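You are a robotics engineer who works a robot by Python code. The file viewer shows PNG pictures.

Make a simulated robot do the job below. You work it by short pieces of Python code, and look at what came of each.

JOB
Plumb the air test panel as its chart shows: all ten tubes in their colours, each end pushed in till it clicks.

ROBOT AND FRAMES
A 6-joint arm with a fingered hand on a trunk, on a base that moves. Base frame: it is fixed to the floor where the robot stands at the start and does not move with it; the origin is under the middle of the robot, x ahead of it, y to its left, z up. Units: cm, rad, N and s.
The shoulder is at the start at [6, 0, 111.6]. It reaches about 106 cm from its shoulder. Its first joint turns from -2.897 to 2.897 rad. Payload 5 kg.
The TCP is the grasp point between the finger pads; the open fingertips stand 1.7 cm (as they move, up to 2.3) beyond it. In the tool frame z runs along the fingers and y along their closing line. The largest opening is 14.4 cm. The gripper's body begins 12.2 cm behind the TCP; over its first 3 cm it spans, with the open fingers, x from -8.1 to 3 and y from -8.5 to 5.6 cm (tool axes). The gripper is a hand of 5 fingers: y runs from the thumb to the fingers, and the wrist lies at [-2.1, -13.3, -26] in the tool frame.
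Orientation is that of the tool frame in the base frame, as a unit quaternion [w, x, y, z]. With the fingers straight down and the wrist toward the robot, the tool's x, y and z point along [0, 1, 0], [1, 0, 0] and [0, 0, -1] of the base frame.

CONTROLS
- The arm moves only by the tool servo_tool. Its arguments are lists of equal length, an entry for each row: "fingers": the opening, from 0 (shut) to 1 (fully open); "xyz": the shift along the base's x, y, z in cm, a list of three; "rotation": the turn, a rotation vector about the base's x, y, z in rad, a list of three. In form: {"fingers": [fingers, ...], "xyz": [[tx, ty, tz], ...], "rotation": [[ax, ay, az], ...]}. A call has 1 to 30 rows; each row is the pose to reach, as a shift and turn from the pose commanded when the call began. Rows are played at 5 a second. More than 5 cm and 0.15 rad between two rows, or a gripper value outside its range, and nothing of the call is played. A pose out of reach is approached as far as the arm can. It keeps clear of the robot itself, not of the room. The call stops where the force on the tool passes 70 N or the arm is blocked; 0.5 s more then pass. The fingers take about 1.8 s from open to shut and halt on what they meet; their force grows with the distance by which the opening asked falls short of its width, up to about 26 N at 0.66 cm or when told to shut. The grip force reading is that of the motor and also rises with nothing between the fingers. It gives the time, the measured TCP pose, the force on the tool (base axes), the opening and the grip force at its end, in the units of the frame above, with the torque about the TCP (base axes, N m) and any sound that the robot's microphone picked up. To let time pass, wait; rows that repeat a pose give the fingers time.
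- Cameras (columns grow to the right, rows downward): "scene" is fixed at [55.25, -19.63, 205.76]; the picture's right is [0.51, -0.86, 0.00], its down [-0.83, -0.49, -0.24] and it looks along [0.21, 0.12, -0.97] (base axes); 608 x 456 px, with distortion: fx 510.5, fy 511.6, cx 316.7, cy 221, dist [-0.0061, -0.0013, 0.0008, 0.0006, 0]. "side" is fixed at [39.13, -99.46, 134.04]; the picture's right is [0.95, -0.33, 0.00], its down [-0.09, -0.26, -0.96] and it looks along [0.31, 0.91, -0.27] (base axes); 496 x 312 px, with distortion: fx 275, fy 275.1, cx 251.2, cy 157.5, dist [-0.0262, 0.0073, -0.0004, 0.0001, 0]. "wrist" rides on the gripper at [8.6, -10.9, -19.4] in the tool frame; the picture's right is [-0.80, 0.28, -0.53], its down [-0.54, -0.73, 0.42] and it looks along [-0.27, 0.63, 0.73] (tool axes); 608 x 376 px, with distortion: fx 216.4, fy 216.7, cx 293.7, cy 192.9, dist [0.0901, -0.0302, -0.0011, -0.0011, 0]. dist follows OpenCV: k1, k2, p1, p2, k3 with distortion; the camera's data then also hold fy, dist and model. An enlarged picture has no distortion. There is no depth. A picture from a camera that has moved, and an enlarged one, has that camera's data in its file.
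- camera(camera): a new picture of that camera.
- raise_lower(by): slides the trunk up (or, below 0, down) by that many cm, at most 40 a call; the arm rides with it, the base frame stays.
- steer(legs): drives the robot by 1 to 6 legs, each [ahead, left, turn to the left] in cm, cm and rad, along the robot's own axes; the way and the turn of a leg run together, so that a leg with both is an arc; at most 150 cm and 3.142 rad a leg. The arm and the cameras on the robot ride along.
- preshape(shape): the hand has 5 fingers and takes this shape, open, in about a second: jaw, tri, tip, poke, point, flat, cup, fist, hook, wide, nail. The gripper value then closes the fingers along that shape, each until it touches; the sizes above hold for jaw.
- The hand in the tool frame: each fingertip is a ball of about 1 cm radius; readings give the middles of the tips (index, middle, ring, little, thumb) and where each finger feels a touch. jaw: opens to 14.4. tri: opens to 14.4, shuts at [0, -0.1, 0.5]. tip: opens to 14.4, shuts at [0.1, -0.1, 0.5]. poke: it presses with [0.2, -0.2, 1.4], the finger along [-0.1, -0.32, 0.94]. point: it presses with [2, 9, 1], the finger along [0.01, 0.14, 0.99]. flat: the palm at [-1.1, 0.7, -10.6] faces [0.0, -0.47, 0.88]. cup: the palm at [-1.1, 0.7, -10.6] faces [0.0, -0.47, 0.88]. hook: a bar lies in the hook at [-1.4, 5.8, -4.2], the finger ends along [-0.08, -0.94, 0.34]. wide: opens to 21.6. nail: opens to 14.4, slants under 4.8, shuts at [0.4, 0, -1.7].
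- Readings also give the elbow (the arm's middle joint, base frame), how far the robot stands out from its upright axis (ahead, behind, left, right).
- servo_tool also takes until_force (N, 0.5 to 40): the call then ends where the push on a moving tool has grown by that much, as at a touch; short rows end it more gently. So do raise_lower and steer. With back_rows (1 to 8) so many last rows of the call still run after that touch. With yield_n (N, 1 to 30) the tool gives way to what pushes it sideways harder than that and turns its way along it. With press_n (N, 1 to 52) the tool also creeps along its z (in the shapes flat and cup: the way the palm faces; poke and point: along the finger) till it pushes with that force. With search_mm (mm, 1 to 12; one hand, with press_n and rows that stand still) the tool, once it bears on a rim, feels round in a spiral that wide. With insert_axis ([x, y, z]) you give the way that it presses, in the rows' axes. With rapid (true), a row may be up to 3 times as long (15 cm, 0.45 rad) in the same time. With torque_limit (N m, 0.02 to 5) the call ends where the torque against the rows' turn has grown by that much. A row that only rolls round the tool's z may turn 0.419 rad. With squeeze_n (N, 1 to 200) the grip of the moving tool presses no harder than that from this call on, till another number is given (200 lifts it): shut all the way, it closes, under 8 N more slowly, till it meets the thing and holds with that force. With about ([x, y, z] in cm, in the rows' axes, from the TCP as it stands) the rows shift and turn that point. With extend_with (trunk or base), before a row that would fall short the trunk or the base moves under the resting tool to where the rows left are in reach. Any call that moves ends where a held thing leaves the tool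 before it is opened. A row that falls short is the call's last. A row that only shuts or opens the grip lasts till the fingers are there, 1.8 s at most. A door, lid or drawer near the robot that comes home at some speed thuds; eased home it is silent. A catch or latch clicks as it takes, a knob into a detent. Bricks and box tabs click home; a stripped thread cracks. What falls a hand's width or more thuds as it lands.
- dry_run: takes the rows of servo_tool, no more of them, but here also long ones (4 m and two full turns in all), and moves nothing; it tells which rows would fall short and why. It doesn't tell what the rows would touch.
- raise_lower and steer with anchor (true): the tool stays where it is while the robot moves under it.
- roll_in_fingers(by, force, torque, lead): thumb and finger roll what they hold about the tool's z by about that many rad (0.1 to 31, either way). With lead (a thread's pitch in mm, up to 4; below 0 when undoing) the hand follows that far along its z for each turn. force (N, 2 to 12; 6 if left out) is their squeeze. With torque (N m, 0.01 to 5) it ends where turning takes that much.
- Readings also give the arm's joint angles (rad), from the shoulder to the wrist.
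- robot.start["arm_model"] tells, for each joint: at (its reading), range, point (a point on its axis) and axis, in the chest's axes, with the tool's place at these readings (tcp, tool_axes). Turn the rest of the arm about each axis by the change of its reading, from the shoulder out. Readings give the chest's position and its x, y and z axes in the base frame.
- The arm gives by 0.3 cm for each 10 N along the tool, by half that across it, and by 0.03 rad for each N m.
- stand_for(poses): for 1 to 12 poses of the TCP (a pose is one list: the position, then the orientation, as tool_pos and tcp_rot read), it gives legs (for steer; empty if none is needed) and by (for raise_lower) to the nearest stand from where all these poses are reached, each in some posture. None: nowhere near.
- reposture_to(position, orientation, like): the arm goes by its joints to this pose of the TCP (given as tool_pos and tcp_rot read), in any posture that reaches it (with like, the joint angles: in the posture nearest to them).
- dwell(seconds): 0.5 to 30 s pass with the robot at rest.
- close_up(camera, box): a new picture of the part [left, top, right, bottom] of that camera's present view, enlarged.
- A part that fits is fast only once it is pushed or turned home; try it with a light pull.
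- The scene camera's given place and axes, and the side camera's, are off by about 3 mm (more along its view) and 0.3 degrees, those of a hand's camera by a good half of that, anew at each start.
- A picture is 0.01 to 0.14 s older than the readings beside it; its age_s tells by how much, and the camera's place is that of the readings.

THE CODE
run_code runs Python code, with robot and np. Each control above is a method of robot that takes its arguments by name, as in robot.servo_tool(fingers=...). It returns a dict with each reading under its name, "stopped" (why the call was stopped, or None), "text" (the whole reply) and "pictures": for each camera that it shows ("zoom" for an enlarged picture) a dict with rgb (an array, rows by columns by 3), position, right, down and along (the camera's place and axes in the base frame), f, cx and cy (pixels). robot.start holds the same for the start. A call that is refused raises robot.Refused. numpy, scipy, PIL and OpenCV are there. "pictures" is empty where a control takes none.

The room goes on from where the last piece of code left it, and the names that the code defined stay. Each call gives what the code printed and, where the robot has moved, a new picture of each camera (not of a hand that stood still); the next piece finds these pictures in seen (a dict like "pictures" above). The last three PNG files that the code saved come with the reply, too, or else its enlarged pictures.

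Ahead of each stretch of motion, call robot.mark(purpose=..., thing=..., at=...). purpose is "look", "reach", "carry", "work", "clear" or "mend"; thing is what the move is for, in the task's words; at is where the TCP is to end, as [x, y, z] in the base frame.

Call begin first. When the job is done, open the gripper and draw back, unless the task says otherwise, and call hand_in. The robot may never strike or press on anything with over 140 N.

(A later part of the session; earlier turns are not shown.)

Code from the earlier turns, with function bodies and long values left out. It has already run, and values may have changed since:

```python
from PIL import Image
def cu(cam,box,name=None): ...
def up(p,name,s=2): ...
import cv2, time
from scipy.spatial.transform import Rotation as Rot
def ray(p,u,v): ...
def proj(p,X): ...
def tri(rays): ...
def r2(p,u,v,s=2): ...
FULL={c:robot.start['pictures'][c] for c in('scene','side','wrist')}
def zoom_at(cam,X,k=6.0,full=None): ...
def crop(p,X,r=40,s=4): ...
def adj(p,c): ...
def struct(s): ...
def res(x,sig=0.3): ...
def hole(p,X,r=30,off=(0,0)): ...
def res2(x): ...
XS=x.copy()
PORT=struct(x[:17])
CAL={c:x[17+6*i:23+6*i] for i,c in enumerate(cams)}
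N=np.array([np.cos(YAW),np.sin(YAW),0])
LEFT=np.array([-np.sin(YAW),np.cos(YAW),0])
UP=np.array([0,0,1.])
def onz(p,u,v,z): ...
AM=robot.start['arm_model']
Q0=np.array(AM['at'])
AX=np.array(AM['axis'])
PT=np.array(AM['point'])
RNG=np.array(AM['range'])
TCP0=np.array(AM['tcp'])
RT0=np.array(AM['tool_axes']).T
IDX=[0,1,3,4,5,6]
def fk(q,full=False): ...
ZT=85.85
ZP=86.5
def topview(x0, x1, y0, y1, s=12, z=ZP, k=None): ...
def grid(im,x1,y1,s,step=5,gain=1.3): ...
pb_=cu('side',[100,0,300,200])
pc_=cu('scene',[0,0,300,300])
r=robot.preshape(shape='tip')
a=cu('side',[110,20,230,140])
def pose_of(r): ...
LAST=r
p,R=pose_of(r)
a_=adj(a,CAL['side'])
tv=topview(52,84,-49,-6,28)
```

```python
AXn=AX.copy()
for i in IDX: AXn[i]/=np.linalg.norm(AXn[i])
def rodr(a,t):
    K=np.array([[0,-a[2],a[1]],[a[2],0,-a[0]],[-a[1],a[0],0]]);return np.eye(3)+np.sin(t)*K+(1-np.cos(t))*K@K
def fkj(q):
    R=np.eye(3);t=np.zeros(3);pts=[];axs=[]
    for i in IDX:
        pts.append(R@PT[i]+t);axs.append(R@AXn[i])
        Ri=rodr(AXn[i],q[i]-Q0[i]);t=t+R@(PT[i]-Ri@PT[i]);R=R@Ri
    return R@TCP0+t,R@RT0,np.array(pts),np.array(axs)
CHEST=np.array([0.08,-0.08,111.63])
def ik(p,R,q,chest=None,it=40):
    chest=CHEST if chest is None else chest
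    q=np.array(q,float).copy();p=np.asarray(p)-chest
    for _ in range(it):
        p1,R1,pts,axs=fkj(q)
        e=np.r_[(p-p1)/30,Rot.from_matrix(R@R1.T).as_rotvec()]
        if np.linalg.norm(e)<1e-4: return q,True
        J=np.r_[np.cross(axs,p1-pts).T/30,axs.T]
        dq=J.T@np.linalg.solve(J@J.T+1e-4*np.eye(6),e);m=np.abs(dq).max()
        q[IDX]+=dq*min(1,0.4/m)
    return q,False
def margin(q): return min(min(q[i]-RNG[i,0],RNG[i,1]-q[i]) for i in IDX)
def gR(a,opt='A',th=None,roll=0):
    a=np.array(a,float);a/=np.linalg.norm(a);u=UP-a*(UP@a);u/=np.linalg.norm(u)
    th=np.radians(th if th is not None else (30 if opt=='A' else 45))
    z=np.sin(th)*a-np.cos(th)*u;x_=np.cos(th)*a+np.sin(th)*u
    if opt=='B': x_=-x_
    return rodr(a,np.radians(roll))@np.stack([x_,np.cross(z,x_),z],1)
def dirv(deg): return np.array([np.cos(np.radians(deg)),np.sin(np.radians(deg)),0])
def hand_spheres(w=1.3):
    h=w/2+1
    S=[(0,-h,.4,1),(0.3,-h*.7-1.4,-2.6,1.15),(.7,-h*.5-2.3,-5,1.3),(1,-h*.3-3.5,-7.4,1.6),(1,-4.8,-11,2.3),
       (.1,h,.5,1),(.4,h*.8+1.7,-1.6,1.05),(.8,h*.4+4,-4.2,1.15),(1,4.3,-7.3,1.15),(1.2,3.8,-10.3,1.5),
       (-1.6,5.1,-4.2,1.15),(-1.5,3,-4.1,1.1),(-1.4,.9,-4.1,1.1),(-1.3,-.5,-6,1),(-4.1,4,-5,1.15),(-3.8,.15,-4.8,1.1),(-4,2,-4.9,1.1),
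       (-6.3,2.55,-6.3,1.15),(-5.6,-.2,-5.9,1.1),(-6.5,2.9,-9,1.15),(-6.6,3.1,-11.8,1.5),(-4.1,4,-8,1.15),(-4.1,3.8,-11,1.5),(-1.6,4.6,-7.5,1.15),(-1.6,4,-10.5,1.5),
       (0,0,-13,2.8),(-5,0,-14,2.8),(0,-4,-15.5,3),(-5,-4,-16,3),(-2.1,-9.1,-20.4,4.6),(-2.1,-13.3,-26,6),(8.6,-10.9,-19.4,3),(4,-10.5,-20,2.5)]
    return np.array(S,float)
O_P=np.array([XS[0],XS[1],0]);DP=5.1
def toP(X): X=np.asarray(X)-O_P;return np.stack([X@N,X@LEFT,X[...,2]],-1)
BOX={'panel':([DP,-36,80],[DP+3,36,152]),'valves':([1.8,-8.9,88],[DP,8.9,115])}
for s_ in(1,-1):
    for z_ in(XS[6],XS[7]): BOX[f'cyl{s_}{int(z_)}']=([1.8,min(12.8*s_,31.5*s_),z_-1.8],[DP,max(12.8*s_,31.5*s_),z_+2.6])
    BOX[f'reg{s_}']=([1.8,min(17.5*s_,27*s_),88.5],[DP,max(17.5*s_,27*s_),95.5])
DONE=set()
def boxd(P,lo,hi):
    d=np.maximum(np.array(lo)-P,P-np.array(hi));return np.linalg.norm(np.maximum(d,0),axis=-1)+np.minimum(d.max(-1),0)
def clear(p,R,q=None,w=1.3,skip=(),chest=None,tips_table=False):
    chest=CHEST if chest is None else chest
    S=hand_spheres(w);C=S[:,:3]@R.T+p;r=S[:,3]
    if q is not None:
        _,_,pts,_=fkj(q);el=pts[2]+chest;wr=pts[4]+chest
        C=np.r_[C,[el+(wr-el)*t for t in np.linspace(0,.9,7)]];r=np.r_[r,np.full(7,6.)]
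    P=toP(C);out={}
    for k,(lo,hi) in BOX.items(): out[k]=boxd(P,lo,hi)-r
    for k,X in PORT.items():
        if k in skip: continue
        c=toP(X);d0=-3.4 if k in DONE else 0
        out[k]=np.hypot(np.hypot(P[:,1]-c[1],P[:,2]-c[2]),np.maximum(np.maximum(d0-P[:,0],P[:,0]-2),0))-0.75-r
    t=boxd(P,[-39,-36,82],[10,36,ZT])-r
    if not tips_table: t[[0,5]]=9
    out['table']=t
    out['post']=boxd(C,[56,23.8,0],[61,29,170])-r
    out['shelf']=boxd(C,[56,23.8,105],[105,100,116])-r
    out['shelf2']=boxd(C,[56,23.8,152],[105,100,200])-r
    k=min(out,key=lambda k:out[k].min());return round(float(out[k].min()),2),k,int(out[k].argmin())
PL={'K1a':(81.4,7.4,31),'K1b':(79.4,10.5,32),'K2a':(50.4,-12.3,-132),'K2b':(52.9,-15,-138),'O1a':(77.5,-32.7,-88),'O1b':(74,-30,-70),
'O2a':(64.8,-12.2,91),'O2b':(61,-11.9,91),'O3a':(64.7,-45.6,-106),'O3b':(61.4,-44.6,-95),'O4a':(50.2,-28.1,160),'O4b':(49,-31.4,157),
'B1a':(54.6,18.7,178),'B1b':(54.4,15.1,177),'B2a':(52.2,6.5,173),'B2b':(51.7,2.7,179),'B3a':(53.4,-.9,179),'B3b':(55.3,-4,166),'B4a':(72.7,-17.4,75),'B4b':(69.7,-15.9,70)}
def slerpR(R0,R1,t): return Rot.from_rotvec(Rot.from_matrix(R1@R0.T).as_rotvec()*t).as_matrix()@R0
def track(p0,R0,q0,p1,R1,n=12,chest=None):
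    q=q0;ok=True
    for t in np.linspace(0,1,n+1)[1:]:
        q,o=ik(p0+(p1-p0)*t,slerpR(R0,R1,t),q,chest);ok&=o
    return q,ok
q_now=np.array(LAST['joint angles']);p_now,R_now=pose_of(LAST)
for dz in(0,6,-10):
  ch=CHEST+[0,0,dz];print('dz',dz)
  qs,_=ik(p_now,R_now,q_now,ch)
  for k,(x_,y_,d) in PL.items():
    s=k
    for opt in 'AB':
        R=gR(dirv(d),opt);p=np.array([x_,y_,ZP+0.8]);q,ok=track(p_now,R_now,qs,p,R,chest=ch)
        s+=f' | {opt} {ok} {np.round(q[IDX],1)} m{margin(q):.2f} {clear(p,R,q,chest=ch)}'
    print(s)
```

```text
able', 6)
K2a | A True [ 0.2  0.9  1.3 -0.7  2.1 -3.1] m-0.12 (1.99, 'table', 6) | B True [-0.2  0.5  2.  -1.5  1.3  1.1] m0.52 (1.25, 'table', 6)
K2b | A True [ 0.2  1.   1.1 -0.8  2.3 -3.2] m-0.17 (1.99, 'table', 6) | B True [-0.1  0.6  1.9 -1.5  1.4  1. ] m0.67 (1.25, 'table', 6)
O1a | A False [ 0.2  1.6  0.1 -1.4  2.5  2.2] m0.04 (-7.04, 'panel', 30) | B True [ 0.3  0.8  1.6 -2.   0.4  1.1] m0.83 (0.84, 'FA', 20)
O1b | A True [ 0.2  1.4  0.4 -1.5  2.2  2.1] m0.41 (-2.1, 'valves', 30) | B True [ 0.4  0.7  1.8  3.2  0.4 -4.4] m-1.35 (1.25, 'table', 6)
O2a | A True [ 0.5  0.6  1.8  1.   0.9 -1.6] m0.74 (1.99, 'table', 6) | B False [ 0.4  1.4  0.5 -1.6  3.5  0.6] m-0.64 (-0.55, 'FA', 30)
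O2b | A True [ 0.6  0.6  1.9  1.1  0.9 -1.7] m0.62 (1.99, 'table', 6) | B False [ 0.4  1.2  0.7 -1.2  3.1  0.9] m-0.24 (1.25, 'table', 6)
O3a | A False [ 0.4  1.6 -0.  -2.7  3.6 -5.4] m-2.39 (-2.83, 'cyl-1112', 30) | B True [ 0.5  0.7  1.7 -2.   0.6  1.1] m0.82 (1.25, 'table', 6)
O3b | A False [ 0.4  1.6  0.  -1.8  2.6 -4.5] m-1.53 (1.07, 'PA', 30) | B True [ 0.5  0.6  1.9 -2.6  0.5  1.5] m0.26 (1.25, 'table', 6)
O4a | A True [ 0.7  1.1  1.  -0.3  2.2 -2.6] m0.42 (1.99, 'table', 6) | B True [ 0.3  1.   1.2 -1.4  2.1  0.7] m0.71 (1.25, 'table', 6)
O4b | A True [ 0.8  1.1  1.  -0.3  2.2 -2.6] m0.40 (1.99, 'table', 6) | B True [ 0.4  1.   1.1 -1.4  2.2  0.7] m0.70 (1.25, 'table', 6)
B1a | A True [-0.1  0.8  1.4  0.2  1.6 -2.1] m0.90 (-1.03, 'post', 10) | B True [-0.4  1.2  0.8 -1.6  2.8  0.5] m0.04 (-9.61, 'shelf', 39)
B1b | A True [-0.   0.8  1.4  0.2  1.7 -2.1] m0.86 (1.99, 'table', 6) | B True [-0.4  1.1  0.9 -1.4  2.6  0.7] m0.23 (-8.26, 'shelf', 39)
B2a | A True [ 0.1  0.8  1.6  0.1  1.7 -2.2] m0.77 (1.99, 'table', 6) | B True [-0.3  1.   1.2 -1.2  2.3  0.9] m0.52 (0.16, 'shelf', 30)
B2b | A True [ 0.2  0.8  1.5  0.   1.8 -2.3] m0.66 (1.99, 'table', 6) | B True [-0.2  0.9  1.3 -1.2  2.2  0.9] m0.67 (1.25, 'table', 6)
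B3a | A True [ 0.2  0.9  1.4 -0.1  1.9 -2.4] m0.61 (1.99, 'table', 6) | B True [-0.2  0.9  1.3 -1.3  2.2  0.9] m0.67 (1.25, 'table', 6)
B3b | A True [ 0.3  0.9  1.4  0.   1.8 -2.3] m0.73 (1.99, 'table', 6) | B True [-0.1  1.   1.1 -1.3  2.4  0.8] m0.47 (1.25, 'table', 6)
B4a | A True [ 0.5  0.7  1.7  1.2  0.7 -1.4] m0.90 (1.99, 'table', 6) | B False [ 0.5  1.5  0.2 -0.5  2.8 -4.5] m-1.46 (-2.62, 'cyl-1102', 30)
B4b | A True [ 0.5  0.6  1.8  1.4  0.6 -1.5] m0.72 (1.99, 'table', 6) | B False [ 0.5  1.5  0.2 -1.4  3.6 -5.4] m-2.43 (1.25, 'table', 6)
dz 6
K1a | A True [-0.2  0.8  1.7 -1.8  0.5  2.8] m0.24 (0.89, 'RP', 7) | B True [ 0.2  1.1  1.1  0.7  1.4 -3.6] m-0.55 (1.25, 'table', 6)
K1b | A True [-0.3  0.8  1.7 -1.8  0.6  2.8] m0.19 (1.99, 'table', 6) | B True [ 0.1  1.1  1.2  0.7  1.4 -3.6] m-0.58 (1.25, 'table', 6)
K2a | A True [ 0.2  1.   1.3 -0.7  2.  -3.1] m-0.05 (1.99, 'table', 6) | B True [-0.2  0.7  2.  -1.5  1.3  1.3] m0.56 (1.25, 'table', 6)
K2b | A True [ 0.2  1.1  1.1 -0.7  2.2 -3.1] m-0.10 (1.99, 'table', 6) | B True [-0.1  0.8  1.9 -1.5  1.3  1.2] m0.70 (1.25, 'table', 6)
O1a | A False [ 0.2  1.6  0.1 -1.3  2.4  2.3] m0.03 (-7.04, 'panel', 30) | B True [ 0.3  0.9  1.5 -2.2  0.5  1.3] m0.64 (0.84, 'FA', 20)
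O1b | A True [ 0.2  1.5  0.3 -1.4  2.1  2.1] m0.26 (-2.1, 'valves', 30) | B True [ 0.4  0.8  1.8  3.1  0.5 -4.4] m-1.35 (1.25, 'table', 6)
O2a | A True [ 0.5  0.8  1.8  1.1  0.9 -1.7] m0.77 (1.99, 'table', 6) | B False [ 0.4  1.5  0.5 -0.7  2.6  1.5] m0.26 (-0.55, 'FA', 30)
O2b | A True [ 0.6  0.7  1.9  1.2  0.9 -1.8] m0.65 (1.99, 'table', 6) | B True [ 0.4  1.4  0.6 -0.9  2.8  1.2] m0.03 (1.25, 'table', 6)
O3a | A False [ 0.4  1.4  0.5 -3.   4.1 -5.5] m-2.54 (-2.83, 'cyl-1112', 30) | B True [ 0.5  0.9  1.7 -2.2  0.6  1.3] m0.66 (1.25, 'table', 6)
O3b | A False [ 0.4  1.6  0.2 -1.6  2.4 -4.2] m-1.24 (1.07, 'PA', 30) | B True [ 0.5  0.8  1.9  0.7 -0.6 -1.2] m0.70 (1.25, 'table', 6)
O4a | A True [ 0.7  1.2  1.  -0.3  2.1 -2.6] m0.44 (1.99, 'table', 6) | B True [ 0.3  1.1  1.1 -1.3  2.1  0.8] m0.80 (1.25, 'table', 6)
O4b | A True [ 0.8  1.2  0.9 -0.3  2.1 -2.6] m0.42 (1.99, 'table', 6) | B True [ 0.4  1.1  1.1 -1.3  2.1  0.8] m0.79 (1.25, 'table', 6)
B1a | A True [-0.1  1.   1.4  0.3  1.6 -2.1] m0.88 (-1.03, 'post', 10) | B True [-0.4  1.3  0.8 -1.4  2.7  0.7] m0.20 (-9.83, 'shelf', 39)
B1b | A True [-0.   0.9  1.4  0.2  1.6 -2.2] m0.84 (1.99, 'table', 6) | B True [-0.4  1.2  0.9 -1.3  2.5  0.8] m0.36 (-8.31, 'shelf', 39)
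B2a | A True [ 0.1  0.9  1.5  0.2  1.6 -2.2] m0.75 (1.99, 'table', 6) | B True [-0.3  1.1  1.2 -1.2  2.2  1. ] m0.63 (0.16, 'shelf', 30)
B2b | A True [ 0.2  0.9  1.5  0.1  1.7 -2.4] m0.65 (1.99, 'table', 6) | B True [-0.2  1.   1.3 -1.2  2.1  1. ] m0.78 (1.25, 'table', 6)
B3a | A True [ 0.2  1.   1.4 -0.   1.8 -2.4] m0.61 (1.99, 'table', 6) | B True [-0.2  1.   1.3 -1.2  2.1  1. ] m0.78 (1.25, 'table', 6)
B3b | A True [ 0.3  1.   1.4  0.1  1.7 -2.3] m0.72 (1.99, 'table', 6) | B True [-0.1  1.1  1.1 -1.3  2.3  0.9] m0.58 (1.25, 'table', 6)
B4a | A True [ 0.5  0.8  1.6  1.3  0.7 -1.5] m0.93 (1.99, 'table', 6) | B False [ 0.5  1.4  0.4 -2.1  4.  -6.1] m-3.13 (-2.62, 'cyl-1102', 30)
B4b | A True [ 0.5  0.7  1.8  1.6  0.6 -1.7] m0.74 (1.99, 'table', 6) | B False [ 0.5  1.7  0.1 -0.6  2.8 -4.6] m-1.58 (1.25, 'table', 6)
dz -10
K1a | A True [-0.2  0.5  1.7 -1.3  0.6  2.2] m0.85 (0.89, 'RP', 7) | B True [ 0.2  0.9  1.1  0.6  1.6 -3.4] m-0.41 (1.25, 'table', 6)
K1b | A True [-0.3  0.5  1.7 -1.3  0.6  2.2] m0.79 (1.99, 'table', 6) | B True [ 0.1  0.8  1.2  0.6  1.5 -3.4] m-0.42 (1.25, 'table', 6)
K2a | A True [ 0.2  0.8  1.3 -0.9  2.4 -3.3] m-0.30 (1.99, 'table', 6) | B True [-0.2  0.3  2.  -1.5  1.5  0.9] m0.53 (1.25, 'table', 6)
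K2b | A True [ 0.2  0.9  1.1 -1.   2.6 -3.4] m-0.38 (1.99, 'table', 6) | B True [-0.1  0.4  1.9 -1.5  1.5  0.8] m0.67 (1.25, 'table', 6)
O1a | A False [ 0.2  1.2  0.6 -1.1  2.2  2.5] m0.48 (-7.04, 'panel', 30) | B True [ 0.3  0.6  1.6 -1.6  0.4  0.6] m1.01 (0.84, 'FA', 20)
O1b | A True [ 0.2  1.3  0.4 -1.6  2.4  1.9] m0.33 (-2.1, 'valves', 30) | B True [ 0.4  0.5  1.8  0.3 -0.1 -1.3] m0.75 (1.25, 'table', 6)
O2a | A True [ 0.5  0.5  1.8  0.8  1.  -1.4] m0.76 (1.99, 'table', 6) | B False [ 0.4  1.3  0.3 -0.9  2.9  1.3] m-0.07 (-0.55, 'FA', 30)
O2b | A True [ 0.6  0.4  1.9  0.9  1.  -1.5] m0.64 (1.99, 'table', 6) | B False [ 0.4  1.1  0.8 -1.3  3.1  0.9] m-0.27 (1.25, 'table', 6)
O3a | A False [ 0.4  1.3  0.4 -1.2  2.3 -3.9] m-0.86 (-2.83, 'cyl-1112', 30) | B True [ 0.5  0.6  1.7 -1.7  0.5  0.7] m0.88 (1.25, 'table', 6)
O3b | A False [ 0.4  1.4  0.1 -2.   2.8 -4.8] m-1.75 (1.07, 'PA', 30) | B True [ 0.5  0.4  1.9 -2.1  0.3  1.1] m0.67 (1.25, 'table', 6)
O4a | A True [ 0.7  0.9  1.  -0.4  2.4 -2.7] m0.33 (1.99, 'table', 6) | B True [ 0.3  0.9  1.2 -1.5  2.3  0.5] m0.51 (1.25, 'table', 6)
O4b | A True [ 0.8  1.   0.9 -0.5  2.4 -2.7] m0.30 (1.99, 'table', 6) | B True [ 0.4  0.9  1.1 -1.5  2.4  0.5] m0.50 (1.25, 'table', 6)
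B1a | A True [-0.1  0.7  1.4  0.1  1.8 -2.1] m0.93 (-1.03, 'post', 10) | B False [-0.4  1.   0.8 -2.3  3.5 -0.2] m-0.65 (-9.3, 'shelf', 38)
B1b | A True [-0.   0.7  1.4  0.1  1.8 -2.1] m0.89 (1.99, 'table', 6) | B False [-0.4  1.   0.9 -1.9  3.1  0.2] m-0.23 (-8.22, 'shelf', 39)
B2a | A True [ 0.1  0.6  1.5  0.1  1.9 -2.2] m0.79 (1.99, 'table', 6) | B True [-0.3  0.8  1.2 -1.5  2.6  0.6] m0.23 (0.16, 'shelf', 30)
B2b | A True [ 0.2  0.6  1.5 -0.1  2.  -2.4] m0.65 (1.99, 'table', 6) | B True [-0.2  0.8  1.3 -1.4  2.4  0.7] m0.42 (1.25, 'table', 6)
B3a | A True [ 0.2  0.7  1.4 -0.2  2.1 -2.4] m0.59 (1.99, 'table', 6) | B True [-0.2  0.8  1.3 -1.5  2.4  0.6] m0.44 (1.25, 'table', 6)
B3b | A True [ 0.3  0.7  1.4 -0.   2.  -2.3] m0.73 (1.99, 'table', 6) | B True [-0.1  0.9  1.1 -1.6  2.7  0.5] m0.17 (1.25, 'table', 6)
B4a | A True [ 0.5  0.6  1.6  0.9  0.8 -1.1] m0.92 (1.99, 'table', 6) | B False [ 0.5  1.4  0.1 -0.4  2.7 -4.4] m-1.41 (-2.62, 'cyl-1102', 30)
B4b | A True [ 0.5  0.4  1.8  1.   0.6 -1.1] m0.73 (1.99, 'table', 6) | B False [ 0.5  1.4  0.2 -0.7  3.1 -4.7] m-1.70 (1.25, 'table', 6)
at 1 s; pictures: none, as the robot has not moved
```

```python
def ik_all(p,R,chest=None):
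    out=[]
    for j5 in(-2,-.7,.7,2):
        for j6 in(-1.3,1.3):
            q,ok=ik(p,R,[-np.arctan2(p[1],p[0]-6),.7,0,1.5,j5,j6,0],chest)
            if not ok: continue
            q[4:]=(q[4:]+np.pi)%(2*np.pi)-np.pi
            if q[3]>0 and abs(q[0])<1.6 and not any(np.abs(q-o).max()<.02 for o in out): out.append(q)
    return sorted(out,key=lambda q:-q[5])
for dz in(-8,-18):
  ch=CHEST+[0,0,dz];print('dz',dz)
  for k in['RP','P','X','SX','SB','1B','4B','FB','GB','PB']:
    s=k
    for opt,roll in(('A',0),('A',30),('B',0),('B',-35)):
        R=gR(N,opt,roll=roll);p=PORT[k]-N*1.4-R[:,2]*.6;S=ik_all(p,R,ch)
        s+=f' | {opt}{roll} '+(f'{np.round(S[0][[3,4,5,6]],1)} {clear(p,R,S[0],chest=ch,skip=(k,))[:2]}' if S else 'none')
    print(s)
  for k in['K1a','K2a','K2b','O1a','O2a','O3a','O3b','O4a','B1b','B3a','B4a']:
    x_,y_,d=PL[k];s=k
    for opt in 'AB':
        R=gR(dirv(d),opt);p=np.array([x_,y_,ZP+0.8]);S=ik_all(p,R,ch)
        s+=f' | {opt} '+' '.join(f'{np.round(q[[3,4,5,6]],1)}' for q in S)
    print(s)
print(gR(N,'A',roll=30)@[-2.1,-13.3,-26],gR(N,'B',roll=-35)@[-2.1,-13.3,-26])
```

```text
dz -8
RP | A0 [ 1.3 -1.3  1.3  2.1] (-1.1, 'shelf') | A30 [ 1.4 -0.6  0.9  2. ] (2.16, 'reg1') | B0 [ 1.6  1.1  0.9 -3. ] (2.23, 'SB') | B-35 [ 1.5  0.   0.5 -2.1] (2.34, 'reg1')
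P | A0 [ 1.4 -1.2  1.1  2.1] (0.33, 'GA') | A30 [ 1.4 -0.4  0.8  1.7] (1.99, 'X') | B0 [1.4 0.9 1.1 3.1] (0.68, '1B') | B-35 [ 1.5  0.3  0.6 -2.6] (1.14, '1B')
X | A0 [ 1.5 -1.2  0.9  2.1] (2.06, '3B') | A30 [ 1.4 -0.3  0.8  1.5] (1.97, '3B') | B0 [1.3 0.8 1.3 3.1] (0.62, '3B') | B-35 [ 1.5  0.4  0.7 -2.8] (0.37, '2B')
SX | A0 [ 1.4 -1.1  0.8  1.9] (2.16, 'reg-1') | A30 [ 1.1 -0.2  1.   1.2] (2.16, 'reg-1') | B0 [0.8 0.5 1.6 3.1] (1.45, 'FA') | B-35 [ 1.2  0.3  0.9 -3.1] (2.27, 'FA')
SB | A0 [ 1.  -1.3  1.6  1.9] (-3.33, 'post') | A30 [ 1.2 -0.7  1.2  1.9] (2.16, 'cyl1102') | B0 [ 1.5  0.8  0.9 -2.7] (0.65, 'GB') | B-35 [ 1.3 -0.2  0.8 -2. ] (1.07, 'shelf')
1B | A0 [ 1.4 -1.2  1.2  2. ] (1.32, '2B') | A30 [ 1.3 -0.5  1.   1.6] (0.5, '2B') | B0 [ 1.4  0.8  1.1 -3. ] (0.88, '1A') | B-35 [ 1.5  0.1  0.7 -2.5] (0.74, 'SA')
4B | A0 [ 1.4 -1.1  1.   1.9] (1.39, '3B') | A30 [ 1.2 -0.4  1.   1.4] (1.41, '4A') | B0 [ 1.2  0.6  1.4 -3.1] (0.88, '4A') | B-35 [ 1.4  0.2  0.9 -2.8] (0.47, '2A')
FB | A0 [ 1.1 -0.9  0.9  1.5] (2.16, 'cyl-1102') | A30 [ 0.6 -0.3  1.4  0.9] (2.16, 'cyl-1102') | B0 none | B-35 [ 0.9  0.2  1.3 -3.1] (2.34, 'cyl-1102')
GB | A0 [ 0.7 -1.4  1.9  1.6] (-3.39, 'post') | A30 [ 0.9 -0.7  1.5  1.7] (2.16, 'cyl1112') | B0 [ 1.3  0.6  1.  -2.5] (2.34, 'cyl1112') | B-35 [ 1.1 -0.3  1.1 -2.1] (2.34, 'cyl1112')
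PB | A0 [ 0.9 -0.9  1.1  1.3] (2.16, 'cyl-1112') | A30 none | B0 none | B-35 [ 0.4 -0.1  1.7 -3.1] (2.34, 'cyl-1112')
K1a | A [ 1.7 -1.3  0.6  2.2] [ 1.7  2.1 -0.6 -0.6] | B [1.1 0.6 1.5 2.9] [ 1.1 -1.7 -1.5  0.6]
K2a | A [ 1.3 -0.9  2.3  3. ] [ 1.3 -2.3 -2.3  1.6] | B [ 2.  -1.5  1.4  0.9] [ 2.   2.5 -1.4 -1.4]
K2b | A [ 1.1 -1.   2.5  3. ] [ 1.1 -2.1 -2.5  1.8] | B [ 1.9 -1.5  1.5  0.9] [ 1.9  2.5 -1.5 -1.4]
O1a | A  | B [ 1.6 -1.7  0.4  0.7] [ 1.6  1.7 -0.4 -2.2]
O2a | A [ 1.8  0.9  1.  -1.4] [ 1.8 -1.8 -1.   2.2] | B 
O3a | A  | B [ 1.7 -1.8  0.5  0.8] [ 1.7  1.6 -0.5 -2.1]
O3b | A [ 0.1 -2.   2.9  1.5] [ 0.4 -1.7  2.5  1.9] [ 0.4 -2.8 -2.5  0.8] [ 0.1 -2.6 -2.9  0.9] | B [ 1.9 -2.3  0.3  1.2] [ 1.9  1.1 -0.3 -1.7]
O4a | A [ 1.  -0.4  2.3 -2.6] [ 1.  -1.8 -2.3  2.2] | B [ 1.2 -1.5  2.3  0.6] [ 1.2 -2.9 -2.3 -0.9]
B1b | A [ 1.4  0.1  1.8 -2.1] [ 1.4 -1.9 -1.8  2.1] | B [ 1.  -1.8  3.1  0.2] [ 1.  -2.  -3.1  0.1]
B3a | A [ 1.4 -0.1  2.  -2.4] [ 1.4 -1.9 -2.   2.1] | B [ 1.3 -1.4  2.4  0.7] [ 1.3 -2.8 -2.4 -0.7]
B4a | A [ 1.7  1.   0.7 -1.1] [ 1.7 -1.8 -0.7  2.4] | B 
dz -18
RP | A0 [ 1.1 -1.3  1.5  1.9] (-1.1, 'shelf') | A30 [ 1.2 -0.6  1.2  1.8] (2.16, 'reg1') | B0 [ 1.5  0.8  0.9 -2.8] (2.23, 'SB') | B-35 [ 1.4 -0.1  0.8 -2.2] (2.34, 'reg1')
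P | A0 [ 1.3 -1.2  1.2  1.9] (0.33, 'GA') | A30 [ 1.3 -0.5  1.1  1.5] (1.99, 'X') | B0 [ 1.3  0.7  1.2 -3. ] (0.68, '1B') | B-35 [ 1.4  0.1  0.8 -2.6] (1.14, '1B')
X | A0 [ 1.3 -1.1  1.1  1.8] (2.06, '3B') | A30 [ 1.2 -0.4  1.1  1.4] (1.97, '3B') | B0 [ 1.2  0.6  1.4 -3. ] (0.62, '3B') | B-35 [ 1.3  0.2  0.9 -2.7] (0.37, '2B')
SX | A0 [ 1.2 -1.   0.9  1.6] (2.16, 'reg-1') | A30 [ 0.9 -0.3  1.2  1.1] (2.16, 'reg-1') | B0 [ 0.6  0.4  1.8 -3.1] (1.45, 'FA') | B-35 [ 1.1  0.2  1.1 -3. ] (2.27, 'FA')
SB | A0 [ 0.7 -1.4  1.9  1.6] (-3.39, 'post') | A30 [ 0.9 -0.7  1.5  1.7] (2.16, 'cyl1102') | B0 [ 1.3  0.6  1.  -2.5] (0.65, 'GB') | B-35 [ 1.1 -0.3  1.1 -2.1] (1.07, 'shelf')
1B | A0 [ 1.2 -1.2  1.4  1.7] (1.32, '2B') | A30 [ 1.1 -0.5  1.3  1.5] (0.5, '2B') | B0 [ 1.2  0.6  1.3 -2.8] (0.88, '1A') | B-35 [ 1.3 -0.   1.  -2.5] (0.74, 'SA')
4B | A0 [ 1.2 -1.1  1.2  1.6] (1.39, '3B') | A30 [ 1.  -0.4  1.3  1.3] (1.41, '4A') | B0 [ 1.   0.5  1.5 -3. ] (0.88, '4A') | B-35 [ 1.2  0.1  1.1 -2.8] (0.47, '2A')
FB | A0 [ 0.9 -0.9  1.1  1.3] (2.16, 'cyl-1102') | A30 none | B0 none | B-35 [ 0.4 -0.1  1.7 -3.1] (2.34, 'cyl-1102')
GB | A0 none | A30 none | B0 [ 1.   0.4  1.2 -2.3] (2.34, 'cyl1112') | B-35 [ 0.6 -0.4  1.5 -2.2] (2.34, 'cyl1112')
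PB | A0 none | A30 none | B0 none | B-35 none
K1a | A [ 1.6 -1.1  0.7  1.9] [ 1.6  2.4 -0.7 -0.9] | B [1.  0.5 1.7 3. ] [ 1.  -1.6 -1.7  0.8]
K2a | A [ 1.2 -1.2  2.8  2.7] [ 1.2 -1.9 -2.8  2. ] | B [ 2.  -1.5  1.6  0.7] [ 2.   2.6 -1.6 -1.6]
K2b | A  | B [ 1.8 -1.5  1.6  0.6] [ 1.8  2.6 -1.6 -1.6]
O1a | A  | B [ 1.5 -1.2  0.5  0.2] [ 1.5  2.1 -0.5 -2.7]
O2a | A [ 1.7  0.7  1.1 -1.2] [ 1.7 -1.9 -1.1  2.5] | B 
O3a | A  | B [ 1.6 -1.4  0.6  0.4] [ 1.6  2.  -0.6 -2.5]
O3b | A  | B [ 1.8 -1.5  0.3  0.4] [ 1.8  1.8 -0.3 -2.6]
O4a | A [ 0.9 -0.6  2.7 -2.8] [ 0.9 -1.5 -2.7  2.6] | B [ 1.1 -1.7  2.6  0.2] [ 1.1 -2.8 -2.6 -0.8]
B1b | A [ 1.4  0.   2.  -2.1] [ 1.4 -1.8 -2.   2.4] | B 
B3a | A [ 1.3 -0.3  2.3 -2.5] [ 1.3 -1.8 -2.3  2.3] | B [ 1.2 -1.7  2.7  0.3] [ 1.2 -2.5 -2.7 -0.5]
B4a | A [ 1.6  0.7  0.9 -0.9] [ 1.6 -2.  -0.9  2.7] | B 
[-14.752   1.611  25.241] [-16.845   1.445  23.905]
at 1 s; pictures: none, as the robot has not moved
```

```python
open('/workdir/lib1.py','w').write(r'''
GP=np.array([0.05,-0.05,0.5])
def softmask(im,col):
    a=im.astype(np.float32);R_,G_,B_=a[...,0],a[...,1],a[...,2]
    if col=='o': return np.clip(((R_-B_)/(R_+B_+10)-0.2)/0.25,0,1)
    if col=='b': return np.clip(((B_-R_)/(R_+B_+10)-0.0)/0.3,0,1)
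    g=a.mean(-1);bg=np.percentile(g,70);return np.clip((0.72-g/bg)/0.2,0,1)
RAD={'o':.65,'b':.65,'k':.55}
def findplug(x0,y0,deg,col,z=None,show=None):
    r=RAD[col];z=z or ZT+r;s=40;h=4
    p=adj(zoom_at('scene',[x0,y0,z]),CAL['scene'])
    xs=x0+h-(np.arange(2*h*s)+.5)/s;ys=y0+h-(np.arange(2*h*s)+.5)/s
    G=np.stack(np.broadcast_arrays(xs[:,None],ys[None,:],z),-1);w=proj(p,G).astype(np.float32)
    im=cv2.remap(p['rgb'],w[...,0],w[...,1],cv2.INTER_CUBIC);m=softmask(im,col)
    def cost(v):
        a=dirv(v[2]*30);dx=G[...,0]-v[0];dy=G[...,1]-v[1];u=dx*a[0]+dy*a[1];t=-dx*a[1]+dy*a[0]
        d=np.maximum(np.abs(u)-1.2,np.abs(t)-r);ins=np.clip(.5-d/.08,0,1);out=np.clip(1-(d-.3)/.1,0,1)*(1-ins)*(np.abs(t)>.38)
        return -(m*ins).sum()/ins.sum()+(m*out).sum()/out.sum()
    from scipy.optimize import minimize
    c=[(cost([x0+i,y0+j,(deg+k)/30]),x0+i,y0+j,(deg+k)/30) for i in(-.8,-.4,0,.4,.8) for j in(-.8,-.4,0,.4,.8) for k in(-15,0,15)]
    v=np.array(min(c)[1:]);o=minimize(cost,v,method='Nelder-Mead',options=dict(initial_simplex=np.r_[[v],v+.15*np.eye(3)],xatol=2e-3,fatol=1e-4));v=o.x
    a=dirv(v[2]*30);b=np.cross(UP,a);c=np.array([v[0],v[1],z])
    im=np.clip(im*1.6,0,255).astype(np.uint8).copy()
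    f=lambda X:(int((y0+h-X[1])*s*16),int((x0+h-X[0])*s*16))
    for (l0,l1,rr) in((-1.2,1.2,r),(1.2,2.45,.3)):
        cv2.polylines(im,[np.array([f(c+a*l+b*k) for l,k in((l0,rr),(l1,rr),(l1,-rr),(l0,-rr))])-8],True,(0,255,0),1,cv2.LINE_AA,4)
    if show: Image.fromarray(im).save(show)
    return c,v[2]*30,-o.fun,im
def rounded(pts,rad=4,step=0.25):
    pts=[np.array(p,float) for p in pts];out=[pts[0]]
    def line(a,b):
        n=max(int(np.linalg.norm(b-a)/step),1);return [a+(b-a)*t for t in np.linspace(0,1,n+1)[1:]]
    for i in range(1,len(pts)-1):
        a,b,c=pts[i-1],pts[i],pts[i+1];la=np.linalg.norm(b-a);lc=np.linalg.norm(c-b)
        s=b+(a-b)/la*min(rad,la*.5);e=b+(c-b)/lc*min(rad,lc*.5)
        out+=line(out[-1],s);out+=[(1-t)**2*s+2*t*(1-t)*b+t*t*e for t in np.linspace(0,1,25)[1:]]
    out+=line(out[-1],pts[-1]);out=np.array(out)
    S=np.r_[0,np.cumsum(np.linalg.norm(np.diff(out,axis=0),axis=1))];k=np.r_[True,np.diff(S)>1e-9]
    return out[k],S[k]
def ikpos(p,q):
    q=q.copy()
    for _ in range(30):
        p1,R1,pts,axs=fkj(q);e=p-CHEST-p1
        if np.linalg.norm(e)<2e-3: return q,R1,True
        J=np.cross(axs[:3],p1-pts[:3]).T;dq=J.T@np.linalg.solve(J@J.T+.3*np.eye(3),e);q[[0,1,3]]+=dq*min(1,.3/np.abs(dq).max())
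    return q,R1,False
def best_q(p,R):
    S=[q for q in ik_all(p,R) if q[5]>0]
    return S[0] if S else None
def plan(pts,R1,hold0=0,hold1=0,rad=5,M=70,direct=False,start=None,w=2.5,skip=(),quiet=False):
    p0,R0,q0=start or (*pose_of(LAST),np.array(LAST['joint angles']))
    C,S=rounded([p0]+list(pts),rad);L=S[-1]
    at=lambda s:np.array([np.interp(s,S,C[:,i]) for i in range(3)])
    sa,sb=hold0,L-hold1
    qa,_=ik(at(sa),R0,q0)
    if not direct:
        qb=best_q(at(sb),R1)
        if qb is None: raise Exception('no ik')
    ss=np.unique(np.r_[np.linspace(0,L,M),np.linspace(sa,sb,M)].round(5));out=[];q=q0;allok=True
    for s in ss:
        p=at(s);t=np.clip((s-sa)/(sb-sa),0,1);t=.5*t+.5*t*t*(3-2*t)
        if s<=sa+1e-6: R=R0;q,ok=ik(p,R,q)
        elif s>=sb-1e-6: R=R1;q,ok=ik(p,R,q)
        elif direct: R=slerpR(R0,R1,t);q,ok=ik(p,R,q)
        else:
            q=q.copy();q[4:]=qa[4:]+(qb[4:]-qa[4:])*t;q,R,ok=ikpos(p,q)
        allok&=ok;out.append((p,R,q))
    cl=[clear(p,R,q,w,skip) for p,R,q in out[::2]+[out[-1]]];i=int(np.argmin([c[0] for c in cl]))
    rot=sum(Rot.from_matrix(b[1]@a[1].T).magnitude() for a,b in zip(out,out[1:]))
    info=dict(ok=bool(allok),L=round(L,1),rot=round(rot,2),margin=round(min(margin(o[2]) for o in out),2),j6min=round(min(abs(o[2][5]) for o in out),2),j4min=round(min(o[2][3] for o in out),2),clear=cl[i],at=round(i/len(cl),2),q=out[-1][2][IDX].round(2))
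    if not quiet: print(info)
    return out,info
def timing(path,v=4.2,wv=0.135,v0=1.0,v1=0.8,acc=1.0):
    d=np.array([max(np.linalg.norm(b[0]-a[0])/v,Rot.from_matrix(b[1]@a[1].T).magnitude()/wv,np.abs(b[2]-a[2]).max()/0.2,1e-6) for a,b in zip(path,path[1:])])
    U=np.r_[0,np.cumsum(d)];u=np.linspace(0,U[-1],400)
    sp=np.minimum(1,np.minimum(np.sqrt((v0/v)**2+2*acc/v*u),np.sqrt((v1/v)**2+2*acc/v*(U[-1]-u))))
    T=np.r_[0,np.cumsum(np.diff(u)/(.5*(sp[1:]+sp[:-1])))];n=int(np.ceil(T[-1]))
    rows=[]
    for t in np.linspace(0,T[-1],n+1)[1:]:
        uu=np.interp(t,T,u);i=min(np.searchsorted(U,uu,side='right')-1,len(d)-1);f=(uu-U[i])/d[i]
        rows.append((path[i][0]+(path[i+1][0]-path[i][0])*f,slerpR(path[i][1],path[i+1][1],f)))
    return rows
FING=[1.0]
def note(r):
    global LAST,CHEST
    LAST=r
    if 'chest position' in r: CHEST=np.array(r['chest position'],float)
    return r
def brief(r=None):
    r=r or LAST
    extra=[l for l in r['text'].split('\n') if not l.startswith(('time_s','tool_pos','tcp_rot','ft_force','wrist_torque','width','grip_force','shape','fingertips','joint angles','elbow','trunk travel','robot x','stands out','chest '))]
    print('t',r['time_s'],'p',r['tool_pos'],'F',r['ft_force'],'w',r['width'],'g',r['grip_force'],'tips',r['fingertips'][0],r['fingertips'][4],'q',r['joint angles'],'stop',r['stopped'],extra)
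def play(rows,fing=None,**kw):
    n=len(rows);f=[FING[0]]*n if fing is None else ([fing]*n if np.isscalar(fing) else list(fing))
    k=int(np.ceil(n/30));cuts=[int(round(n*i/k)) for i in range(k+1)]
    pb,Rb=pose_of(LAST)
    for a,b in zip(cuts,cuts[1:]):
        r=note(robot.servo_tool(fingers=[float(x) for x in f[a:b]],xyz=[(p-pb).tolist() for p,R in rows[a:b]],rotation=[Rot.from_matrix(R@Rb.T).as_rotvec().tolist() for p,R in rows[a:b]],**kw))
        FING[0]=f[b-1];pb,Rb=rows[b-1]
        if r['stopped'] or np.linalg.norm(np.array(r['tool_pos'])-pb)>1.0: break
    return r
def shift(d,n=1,fing=None,rot=(0,0,0),hold=0,**kw):
    f=FING[0] if fing is None else fing;ts=list(np.arange(1,n+1)/n)+[1]*hold
    r=note(robot.servo_tool(fingers=[float(f)]*len(ts),xyz=[(np.array(d,float)*t).tolist() for t in ts],rotation=[(np.array(rot,float)*t).tolist() for t in ts],**kw));FING[0]=f
    return r
def wfull():
    return robot.camera(camera='wrist')['pictures']['wrist']
''')
exec(open('/workdir/lib1.py').read())
ims=[]
for k,col in(('K1a','k'),('K1b','k'),('O2a','o'),('B2a','b')):
    c,d,sc,im=findplug(*PL[k],col);print(k,c,d,sc);ims.append(im)
Image.fromarray(np.hstack(ims)).save('a.png')
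c,d,sc,im=findplug(*PL['K1a'],'k')
Rg=gR(dirv(d),'A',30);pg=np.array([c[0],c[1],ZT+1.0])-Rg@GP
ph=pg+UP*2.2-dirv(d)*1.0
path,info=plan([pg+UP*11-dirv(d)*7,ph],Rg,hold1=5)
print(clear(pg,Rg,w=2.5),len(timing(path)))
```

```text
K1a [82.065  7.363 86.4  ] 31.439410919370978 0.42528295974816427
K1b [78.954  9.746 86.4  ] 39.28051283603524 0.43613722181336545
O2a [ 64.789 -12.213  86.5  ] 93.53737242188242 0.9193667088072666
B2a [52.164  6.493 86.5  ] 173.11528438320346 0.9336048999989269
{'ok': True, 'L': np.float64(60.6), 'rot': 1.37, 'margin': np.float64(0.42), 'j6min': np.float64(0.18), 'j4min': np.float64(1.73), 'clear': (-0.05, 'RP', 6), 'at': 0.97, 'q': array([-0.08,  0.64,  1.73, -1.75,  0.21,  2.58])}
(0.33, 'reg1', 7) 23
at 1 s; pictures: a.png
```

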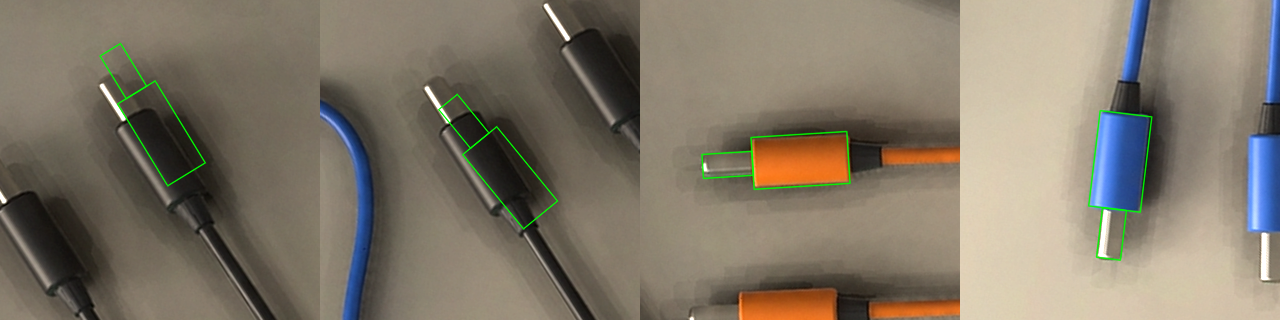

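```python
open('/workdir/lib2.py','w').write(r'''
from scipy.optimize import minimize
def outline(p,c,a,r,rs=.3,hl=1.2,tipl=2.45):
    v=c-np.array(p['position']);v/=np.linalg.norm(v);s=np.cross(a,v);s/=np.linalg.norm(s);b=np.cross(s,a)
    if b@v<0: b=-b
    P=[];T=[];W=[]
    for sg in(1,-1):
        for t in np.linspace(-hl+.1,hl-.1,14): P.append(c+a*t+sg*r*s);T.append(a);W.append(1)
        for t in np.linspace(hl+.15,tipl-.15,7): P.append(c+a*t+sg*rs*s);T.append(a);W.append(.8)
    av=np.sign(a@v)
    for e in(1,-1):
        for ph in np.radians([20,30,40,50,130,140,150,160]):
            k=-av*e
            P.append(c+a*hl*e+r*(np.cos(ph)*s+k*np.sin(ph)*b));T.append(-np.sin(ph)*s+k*np.cos(ph)*b);W.append(1.5)
    for ph in np.radians([50,70,90,110,130]):
        k=-av;P.append(c+a*(tipl-.02)+(rs-.06)*(np.cos(ph)*s+k*np.sin(ph)*b));T.append(-np.sin(ph)*s+k*np.cos(ph)*b);W.append(1)
    P=np.array(P);T=np.array(T);u=proj(p,P);t=proj(p,P+T*.02)-u;t/=np.linalg.norm(t,axis=1)[:,None]+1e-9
    return u,np.stack([-t[:,1],t[:,0]],1),np.array(W)
def grads(p,sig):
    a=np.log(p['rgb'].astype(np.float32)+12);a=cv2.GaussianBlur(a,(0,0),sig)
    return cv2.Sobel(a,cv2.CV_32F,1,0)/8*sig*2.5,cv2.Sobel(a,cv2.CV_32F,0,1)/8*sig*2.5
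def escore(p,g,c,a,r,**kw):
    u,n,W=outline(p,c,a,r,**kw);m=u.astype(np.float32)[None]
    gx=cv2.remap(g[0],m[...,0],m[...,1],cv2.INTER_LINEAR)[0];gy=cv2.remap(g[1],m[...,0],m[...,1],cv2.INTER_LINEAR)[0]
    e=np.sqrt(((gx*n[:,:1]+gy*n[:,1:])**2).mean(1))
    return (W*e/(e+.35)).sum()/W.sum()
def draw(p,c,a,r,port=None,size=110,s=3,gain=1.5,center=None,col=(0,255,0)):
    cen=c+a*.6 if center is None else center
    im,u0,v0=crop(p,cen,size,s);im=np.clip(np.array(im)*gain,0,255).astype(np.uint8).copy()
    f=lambda u:(int(((u[0]-u0+.5)*s-.5)*16),int(((u[1]-v0+.5)*s-.5)*16))
    if c is not None:
        for u in outline(p,c,a,r)[0]: cv2.circle(im,f(u),18,col,-1,cv2.LINE_AA,4)
    if port is not None:
        for rr in(.3,.7):
            for ph in np.linspace(0,6.28,14)[:-1]: cv2.circle(im,f(proj(p,port+rr*(np.cos(ph)*LEFT+np.sin(ph)*UP))),18,(255,0,255),-1,cv2.LINE_AA,4)
    return im
def nm(f,v,st):
    v=np.array(v,float);return minimize(f,v,method='Nelder-Mead',options=dict(initial_simplex=np.r_[[v],v+np.diag(np.broadcast_to(st,len(v)))],xatol=2e-3,fatol=1e-5,maxiter=1500))
def findplug2(x0,y0,deg,col,z=None,rng=.6,views=('scene',)):
    r=RAD[col];z=z or ZT+r
    if col!='k':
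        c,deg,_,_=findplug(x0,y0,deg,col,z);x0,y0=c[:2];rng=.1
    ps=[adj(zoom_at(cm,[x0,y0,z]),CAL[cm]) for cm in views];v=None
    for sig in(2.2,1.0):
        gs=[grads(p,sig) for p in ps]
        f=lambda v:-np.mean([escore(p,g,np.array([v[0],v[1],z]),dirv(v[2]*30),r) for p,g in zip(ps,gs)])
        if v is None: v=min((f(w),w) for w in[(x0+i,y0+j,(deg+k)/30) for i in np.arange(-rng,rng+.01,.1) for j in np.arange(-rng,rng+.01,.1) for k in(-8,-4,0,4,8)])[1]
        o=nm(f,v,.05);v=o.x
    c=np.array([v[0],v[1],z]);return c,v[2]*30,-o.fun,draw(ps[0],c,dirv(v[2]*30),r,size=80,s=3)
''')
exec(open('/workdir/lib2.py').read())
ims=[]
for k,col in(('K1a','k'),('K1b','k'),('K2a','k'),('O2a','o'),('B2a','b'),('K2b','k')):
    c,d,sc,im=findplug2(*PL[k],col);print(k,c,d,sc);ims.append(im)
Image.fromarray(np.vstack([np.hstack(ims[:3]),np.hstack(ims[3:])])).save('a.png')
```

```text
K1a [81.581  7.202 86.4  ] 34.89043073655538 0.3134142643440479
K1b [79.494 10.193 86.4  ] 34.284845179707226 0.32632255159809626
K2a [ 50.557 -12.76   86.4  ] -141.3167286978954 0.3179768838486466
O2a [ 64.769 -12.23   86.5  ] 92.38823795243363 0.37875088145211944
B2a [52.17   6.518 86.5  ] 174.78982385643505 0.40419111960262033
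K2b [ 53.084 -15.39   86.4  ] -143.93066600545234 0.3036292253480578
at 1 s; pictures: a.png
```

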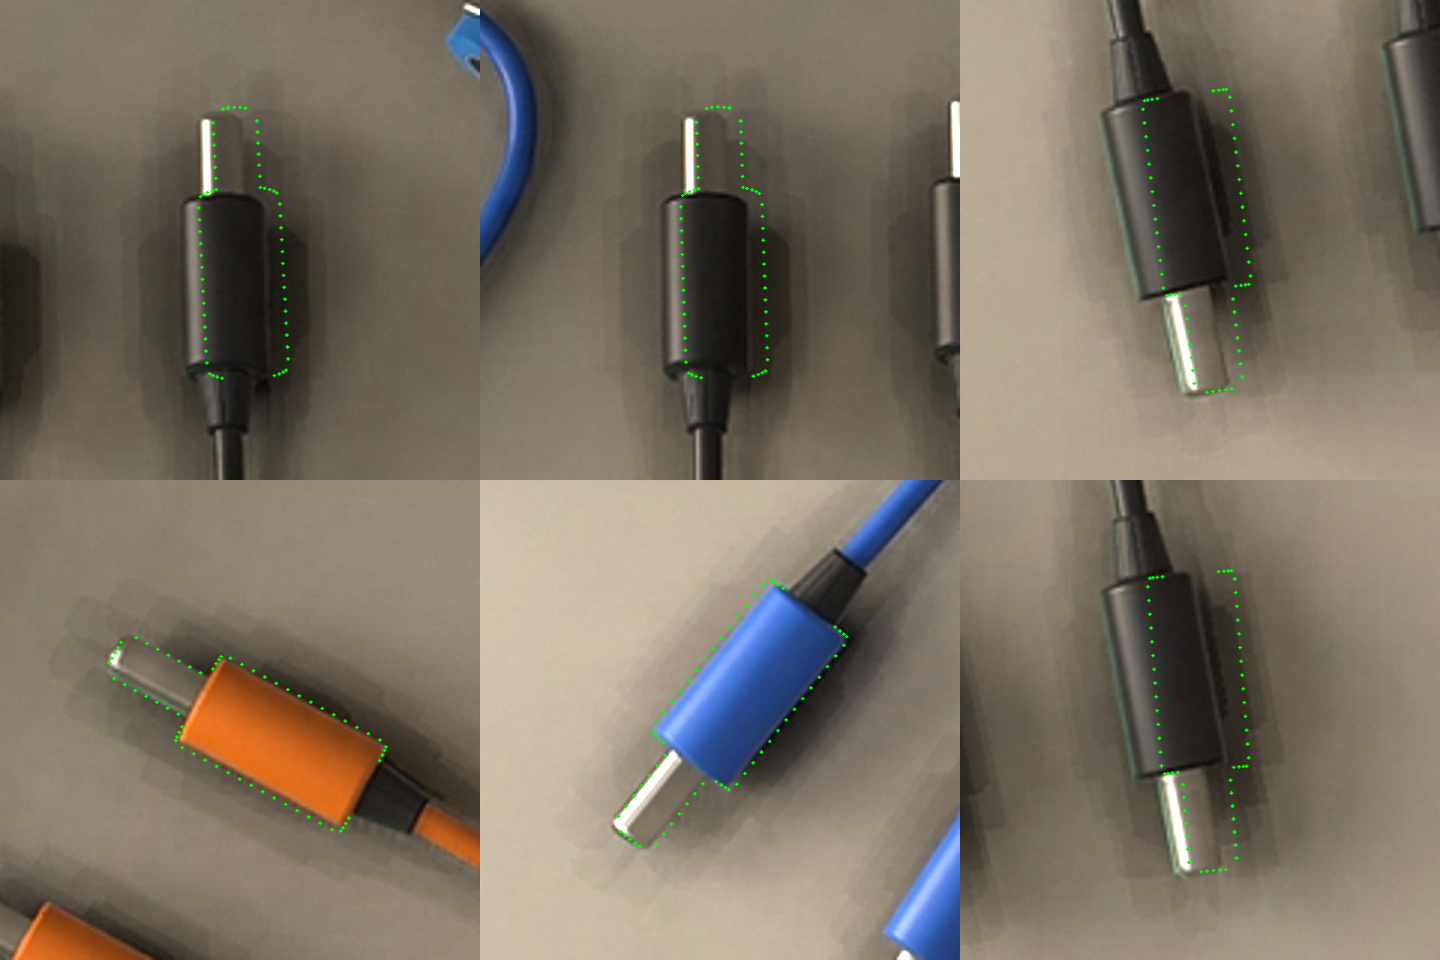

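```python
RAD={'o':.6,'b':.6,'k':.6};ZT=85.88;ZP=86.48
VIEW={}
def look(cam,X,key,size=80,s=3,gain=1.5,plug=None,port=None,full=None,k=6.0):
    p=zoom_at(cam,X,k,full=full or (wfull() if cam=='wrist' else None))
    if cam!='wrist': p=adj(p,CAL[cam])
    else: p=wadj(p)
    u,v=proj(p,X);VIEW[key]=(p,int(round(u))-size,int(round(v))-size,s)
    c,a=plug if plug is not None else (None,None)
    return draw(p,c,a,.6,port,size,s,gain,center=np.array(X,float))
def vray(key,u,v):
    p,u0,v0,s=VIEW[key];return ray(p,(u+.5)/s-.5+u0,(v+.5)/s-.5+v0)
def vz(key,u,v,z=ZP):
    o,d=vray(key,u,v);return o+d*(z-o[2])/d[2]
# wrist camera correction kept in the tool frame
WC=np.r_[RT0.T@CAL['wrist'][:3],RT0.T@CAL['wrist'][3:]]
def wadj(p):
    R=pose_of(LAST)[1];return adj(p,np.r_[R@WC[:3],R@WC[3:]])
ims=[]
for k,(c,d) in dict(K1a=([81.63,7.46],33),K1b=([79.56,10.45],33.5),K2a=([50.22,-12.38],-137),K2b=([52.74,-15.0],-141)).items():
    c=np.r_[c,ZP];ims.append(look('scene',c,k,plug=(c,dirv(d)),s=3))
Image.fromarray(np.vstack([np.hstack(ims[:2]),np.hstack(ims[2:])])).save('a.png')
```

```text
at 1 s; pictures: a.png
```

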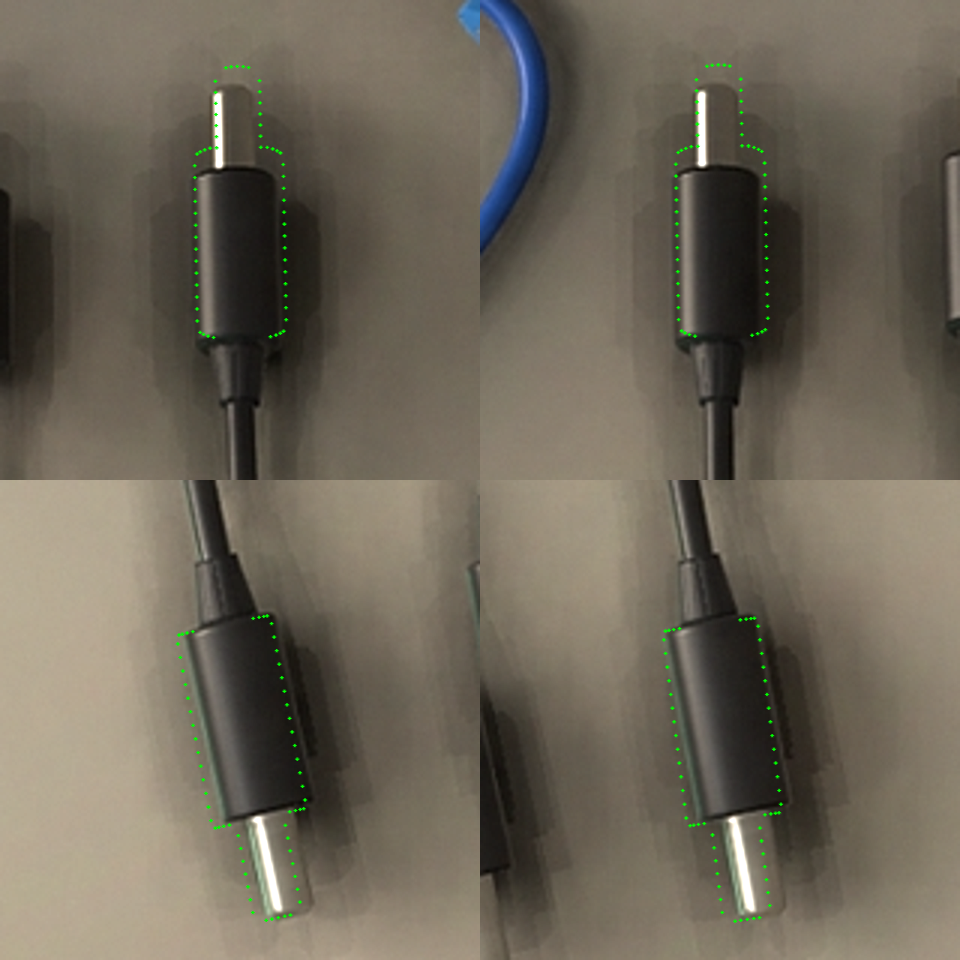

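```python
def pick(key,tip,boot,cen,off=(0,0),z=ZP):
    f=lambda w:vz(key,w[0]-off[0],w[1]-off[1],z)
    t,b,c=f(tip),f(boot),f(cen);a=t-b;d=np.degrees(np.arctan2(a[1],a[0]));print(key,c,round(d,1),'len',np.linalg.norm(a).round(2),'tip-c',np.linalg.norm(t-c).round(2));return c,d
K1a=pick('K1a',(233,88),(240,402),(237,260),z=86.43)
K1b=pick('K1b',(717,86),(718,402),(717,259),(480,0),z=86.43)
pick('K2a',(289,915),(216,558),(250,716),(0,480),z=86.43);pick('K2b',(762,917),(699,558),(728,717),(480,480),z=86.43)
c,d=K1a
Rg=gR(dirv(d),'A',30);pg=np.array([c[0],c[1],ZT+1.0])-Rg@GP
ph=pg+UP*1.8-dirv(d)*1.2
path,info=plan([pg+UP*10-dirv(d)*8,ph],Rg,hold1=5)
print(clear(pg,Rg,w=2.5),clear(ph,Rg,w=2.5))
rows=timing(path);print(len(rows))
def dry(rows):
    pb,Rb=pose_of(LAST);rows=rows if len(rows)<=30 else [rows[int(i)] for i in np.linspace(0,len(rows)-1,30)]
    r=robot.dry_run(fingers=[FING[0]]*len(rows),xyz=[(p-pb).tolist() for p,R in rows],rotation=[Rot.from_matrix(R@Rb.T).as_rotvec().tolist() for p,R in rows]);print(r['text'][:600])
dry(rows)
```

```text
K1a [81.407  7.367 86.43 ] 33.3 len 4.45 tip-c 2.45
K1b [79.322 10.37  86.43 ] 32.6 len 4.47 tip-c 2.46
K2a [ 50.331 -12.446  86.43 ] -136.1 len 4.46 tip-c 2.47
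K2b [ 52.823 -15.042  86.43 ] -138.2 len 4.47 tip-c 2.48
{'ok': True, 'L': np.float64(59.7), 'rot': 1.53, 'margin': np.float64(0.46), 'j6min': np.float64(0.46), 'j4min': np.float64(1.75), 'clear': (1.47, 'RP', 6), 'at': 0.97, 'q': array([-0.17,  0.64,  1.75, -1.6 ,  0.47,  2.54])}
(1.12, 'RP', 7) (1.47, 'RP', 6)
23
every row is in reach
fingertips at the last pose, as now bent (base frame): [[84.7, 0.3, 88.6], [76.4, 4.6, 93.7], [74.1, 3.6, 93.4], [72.4, 2.9, 93.3], [75.8, 13.5, 88.8]]
at 1 s; pictures: scene, wrist, side
```

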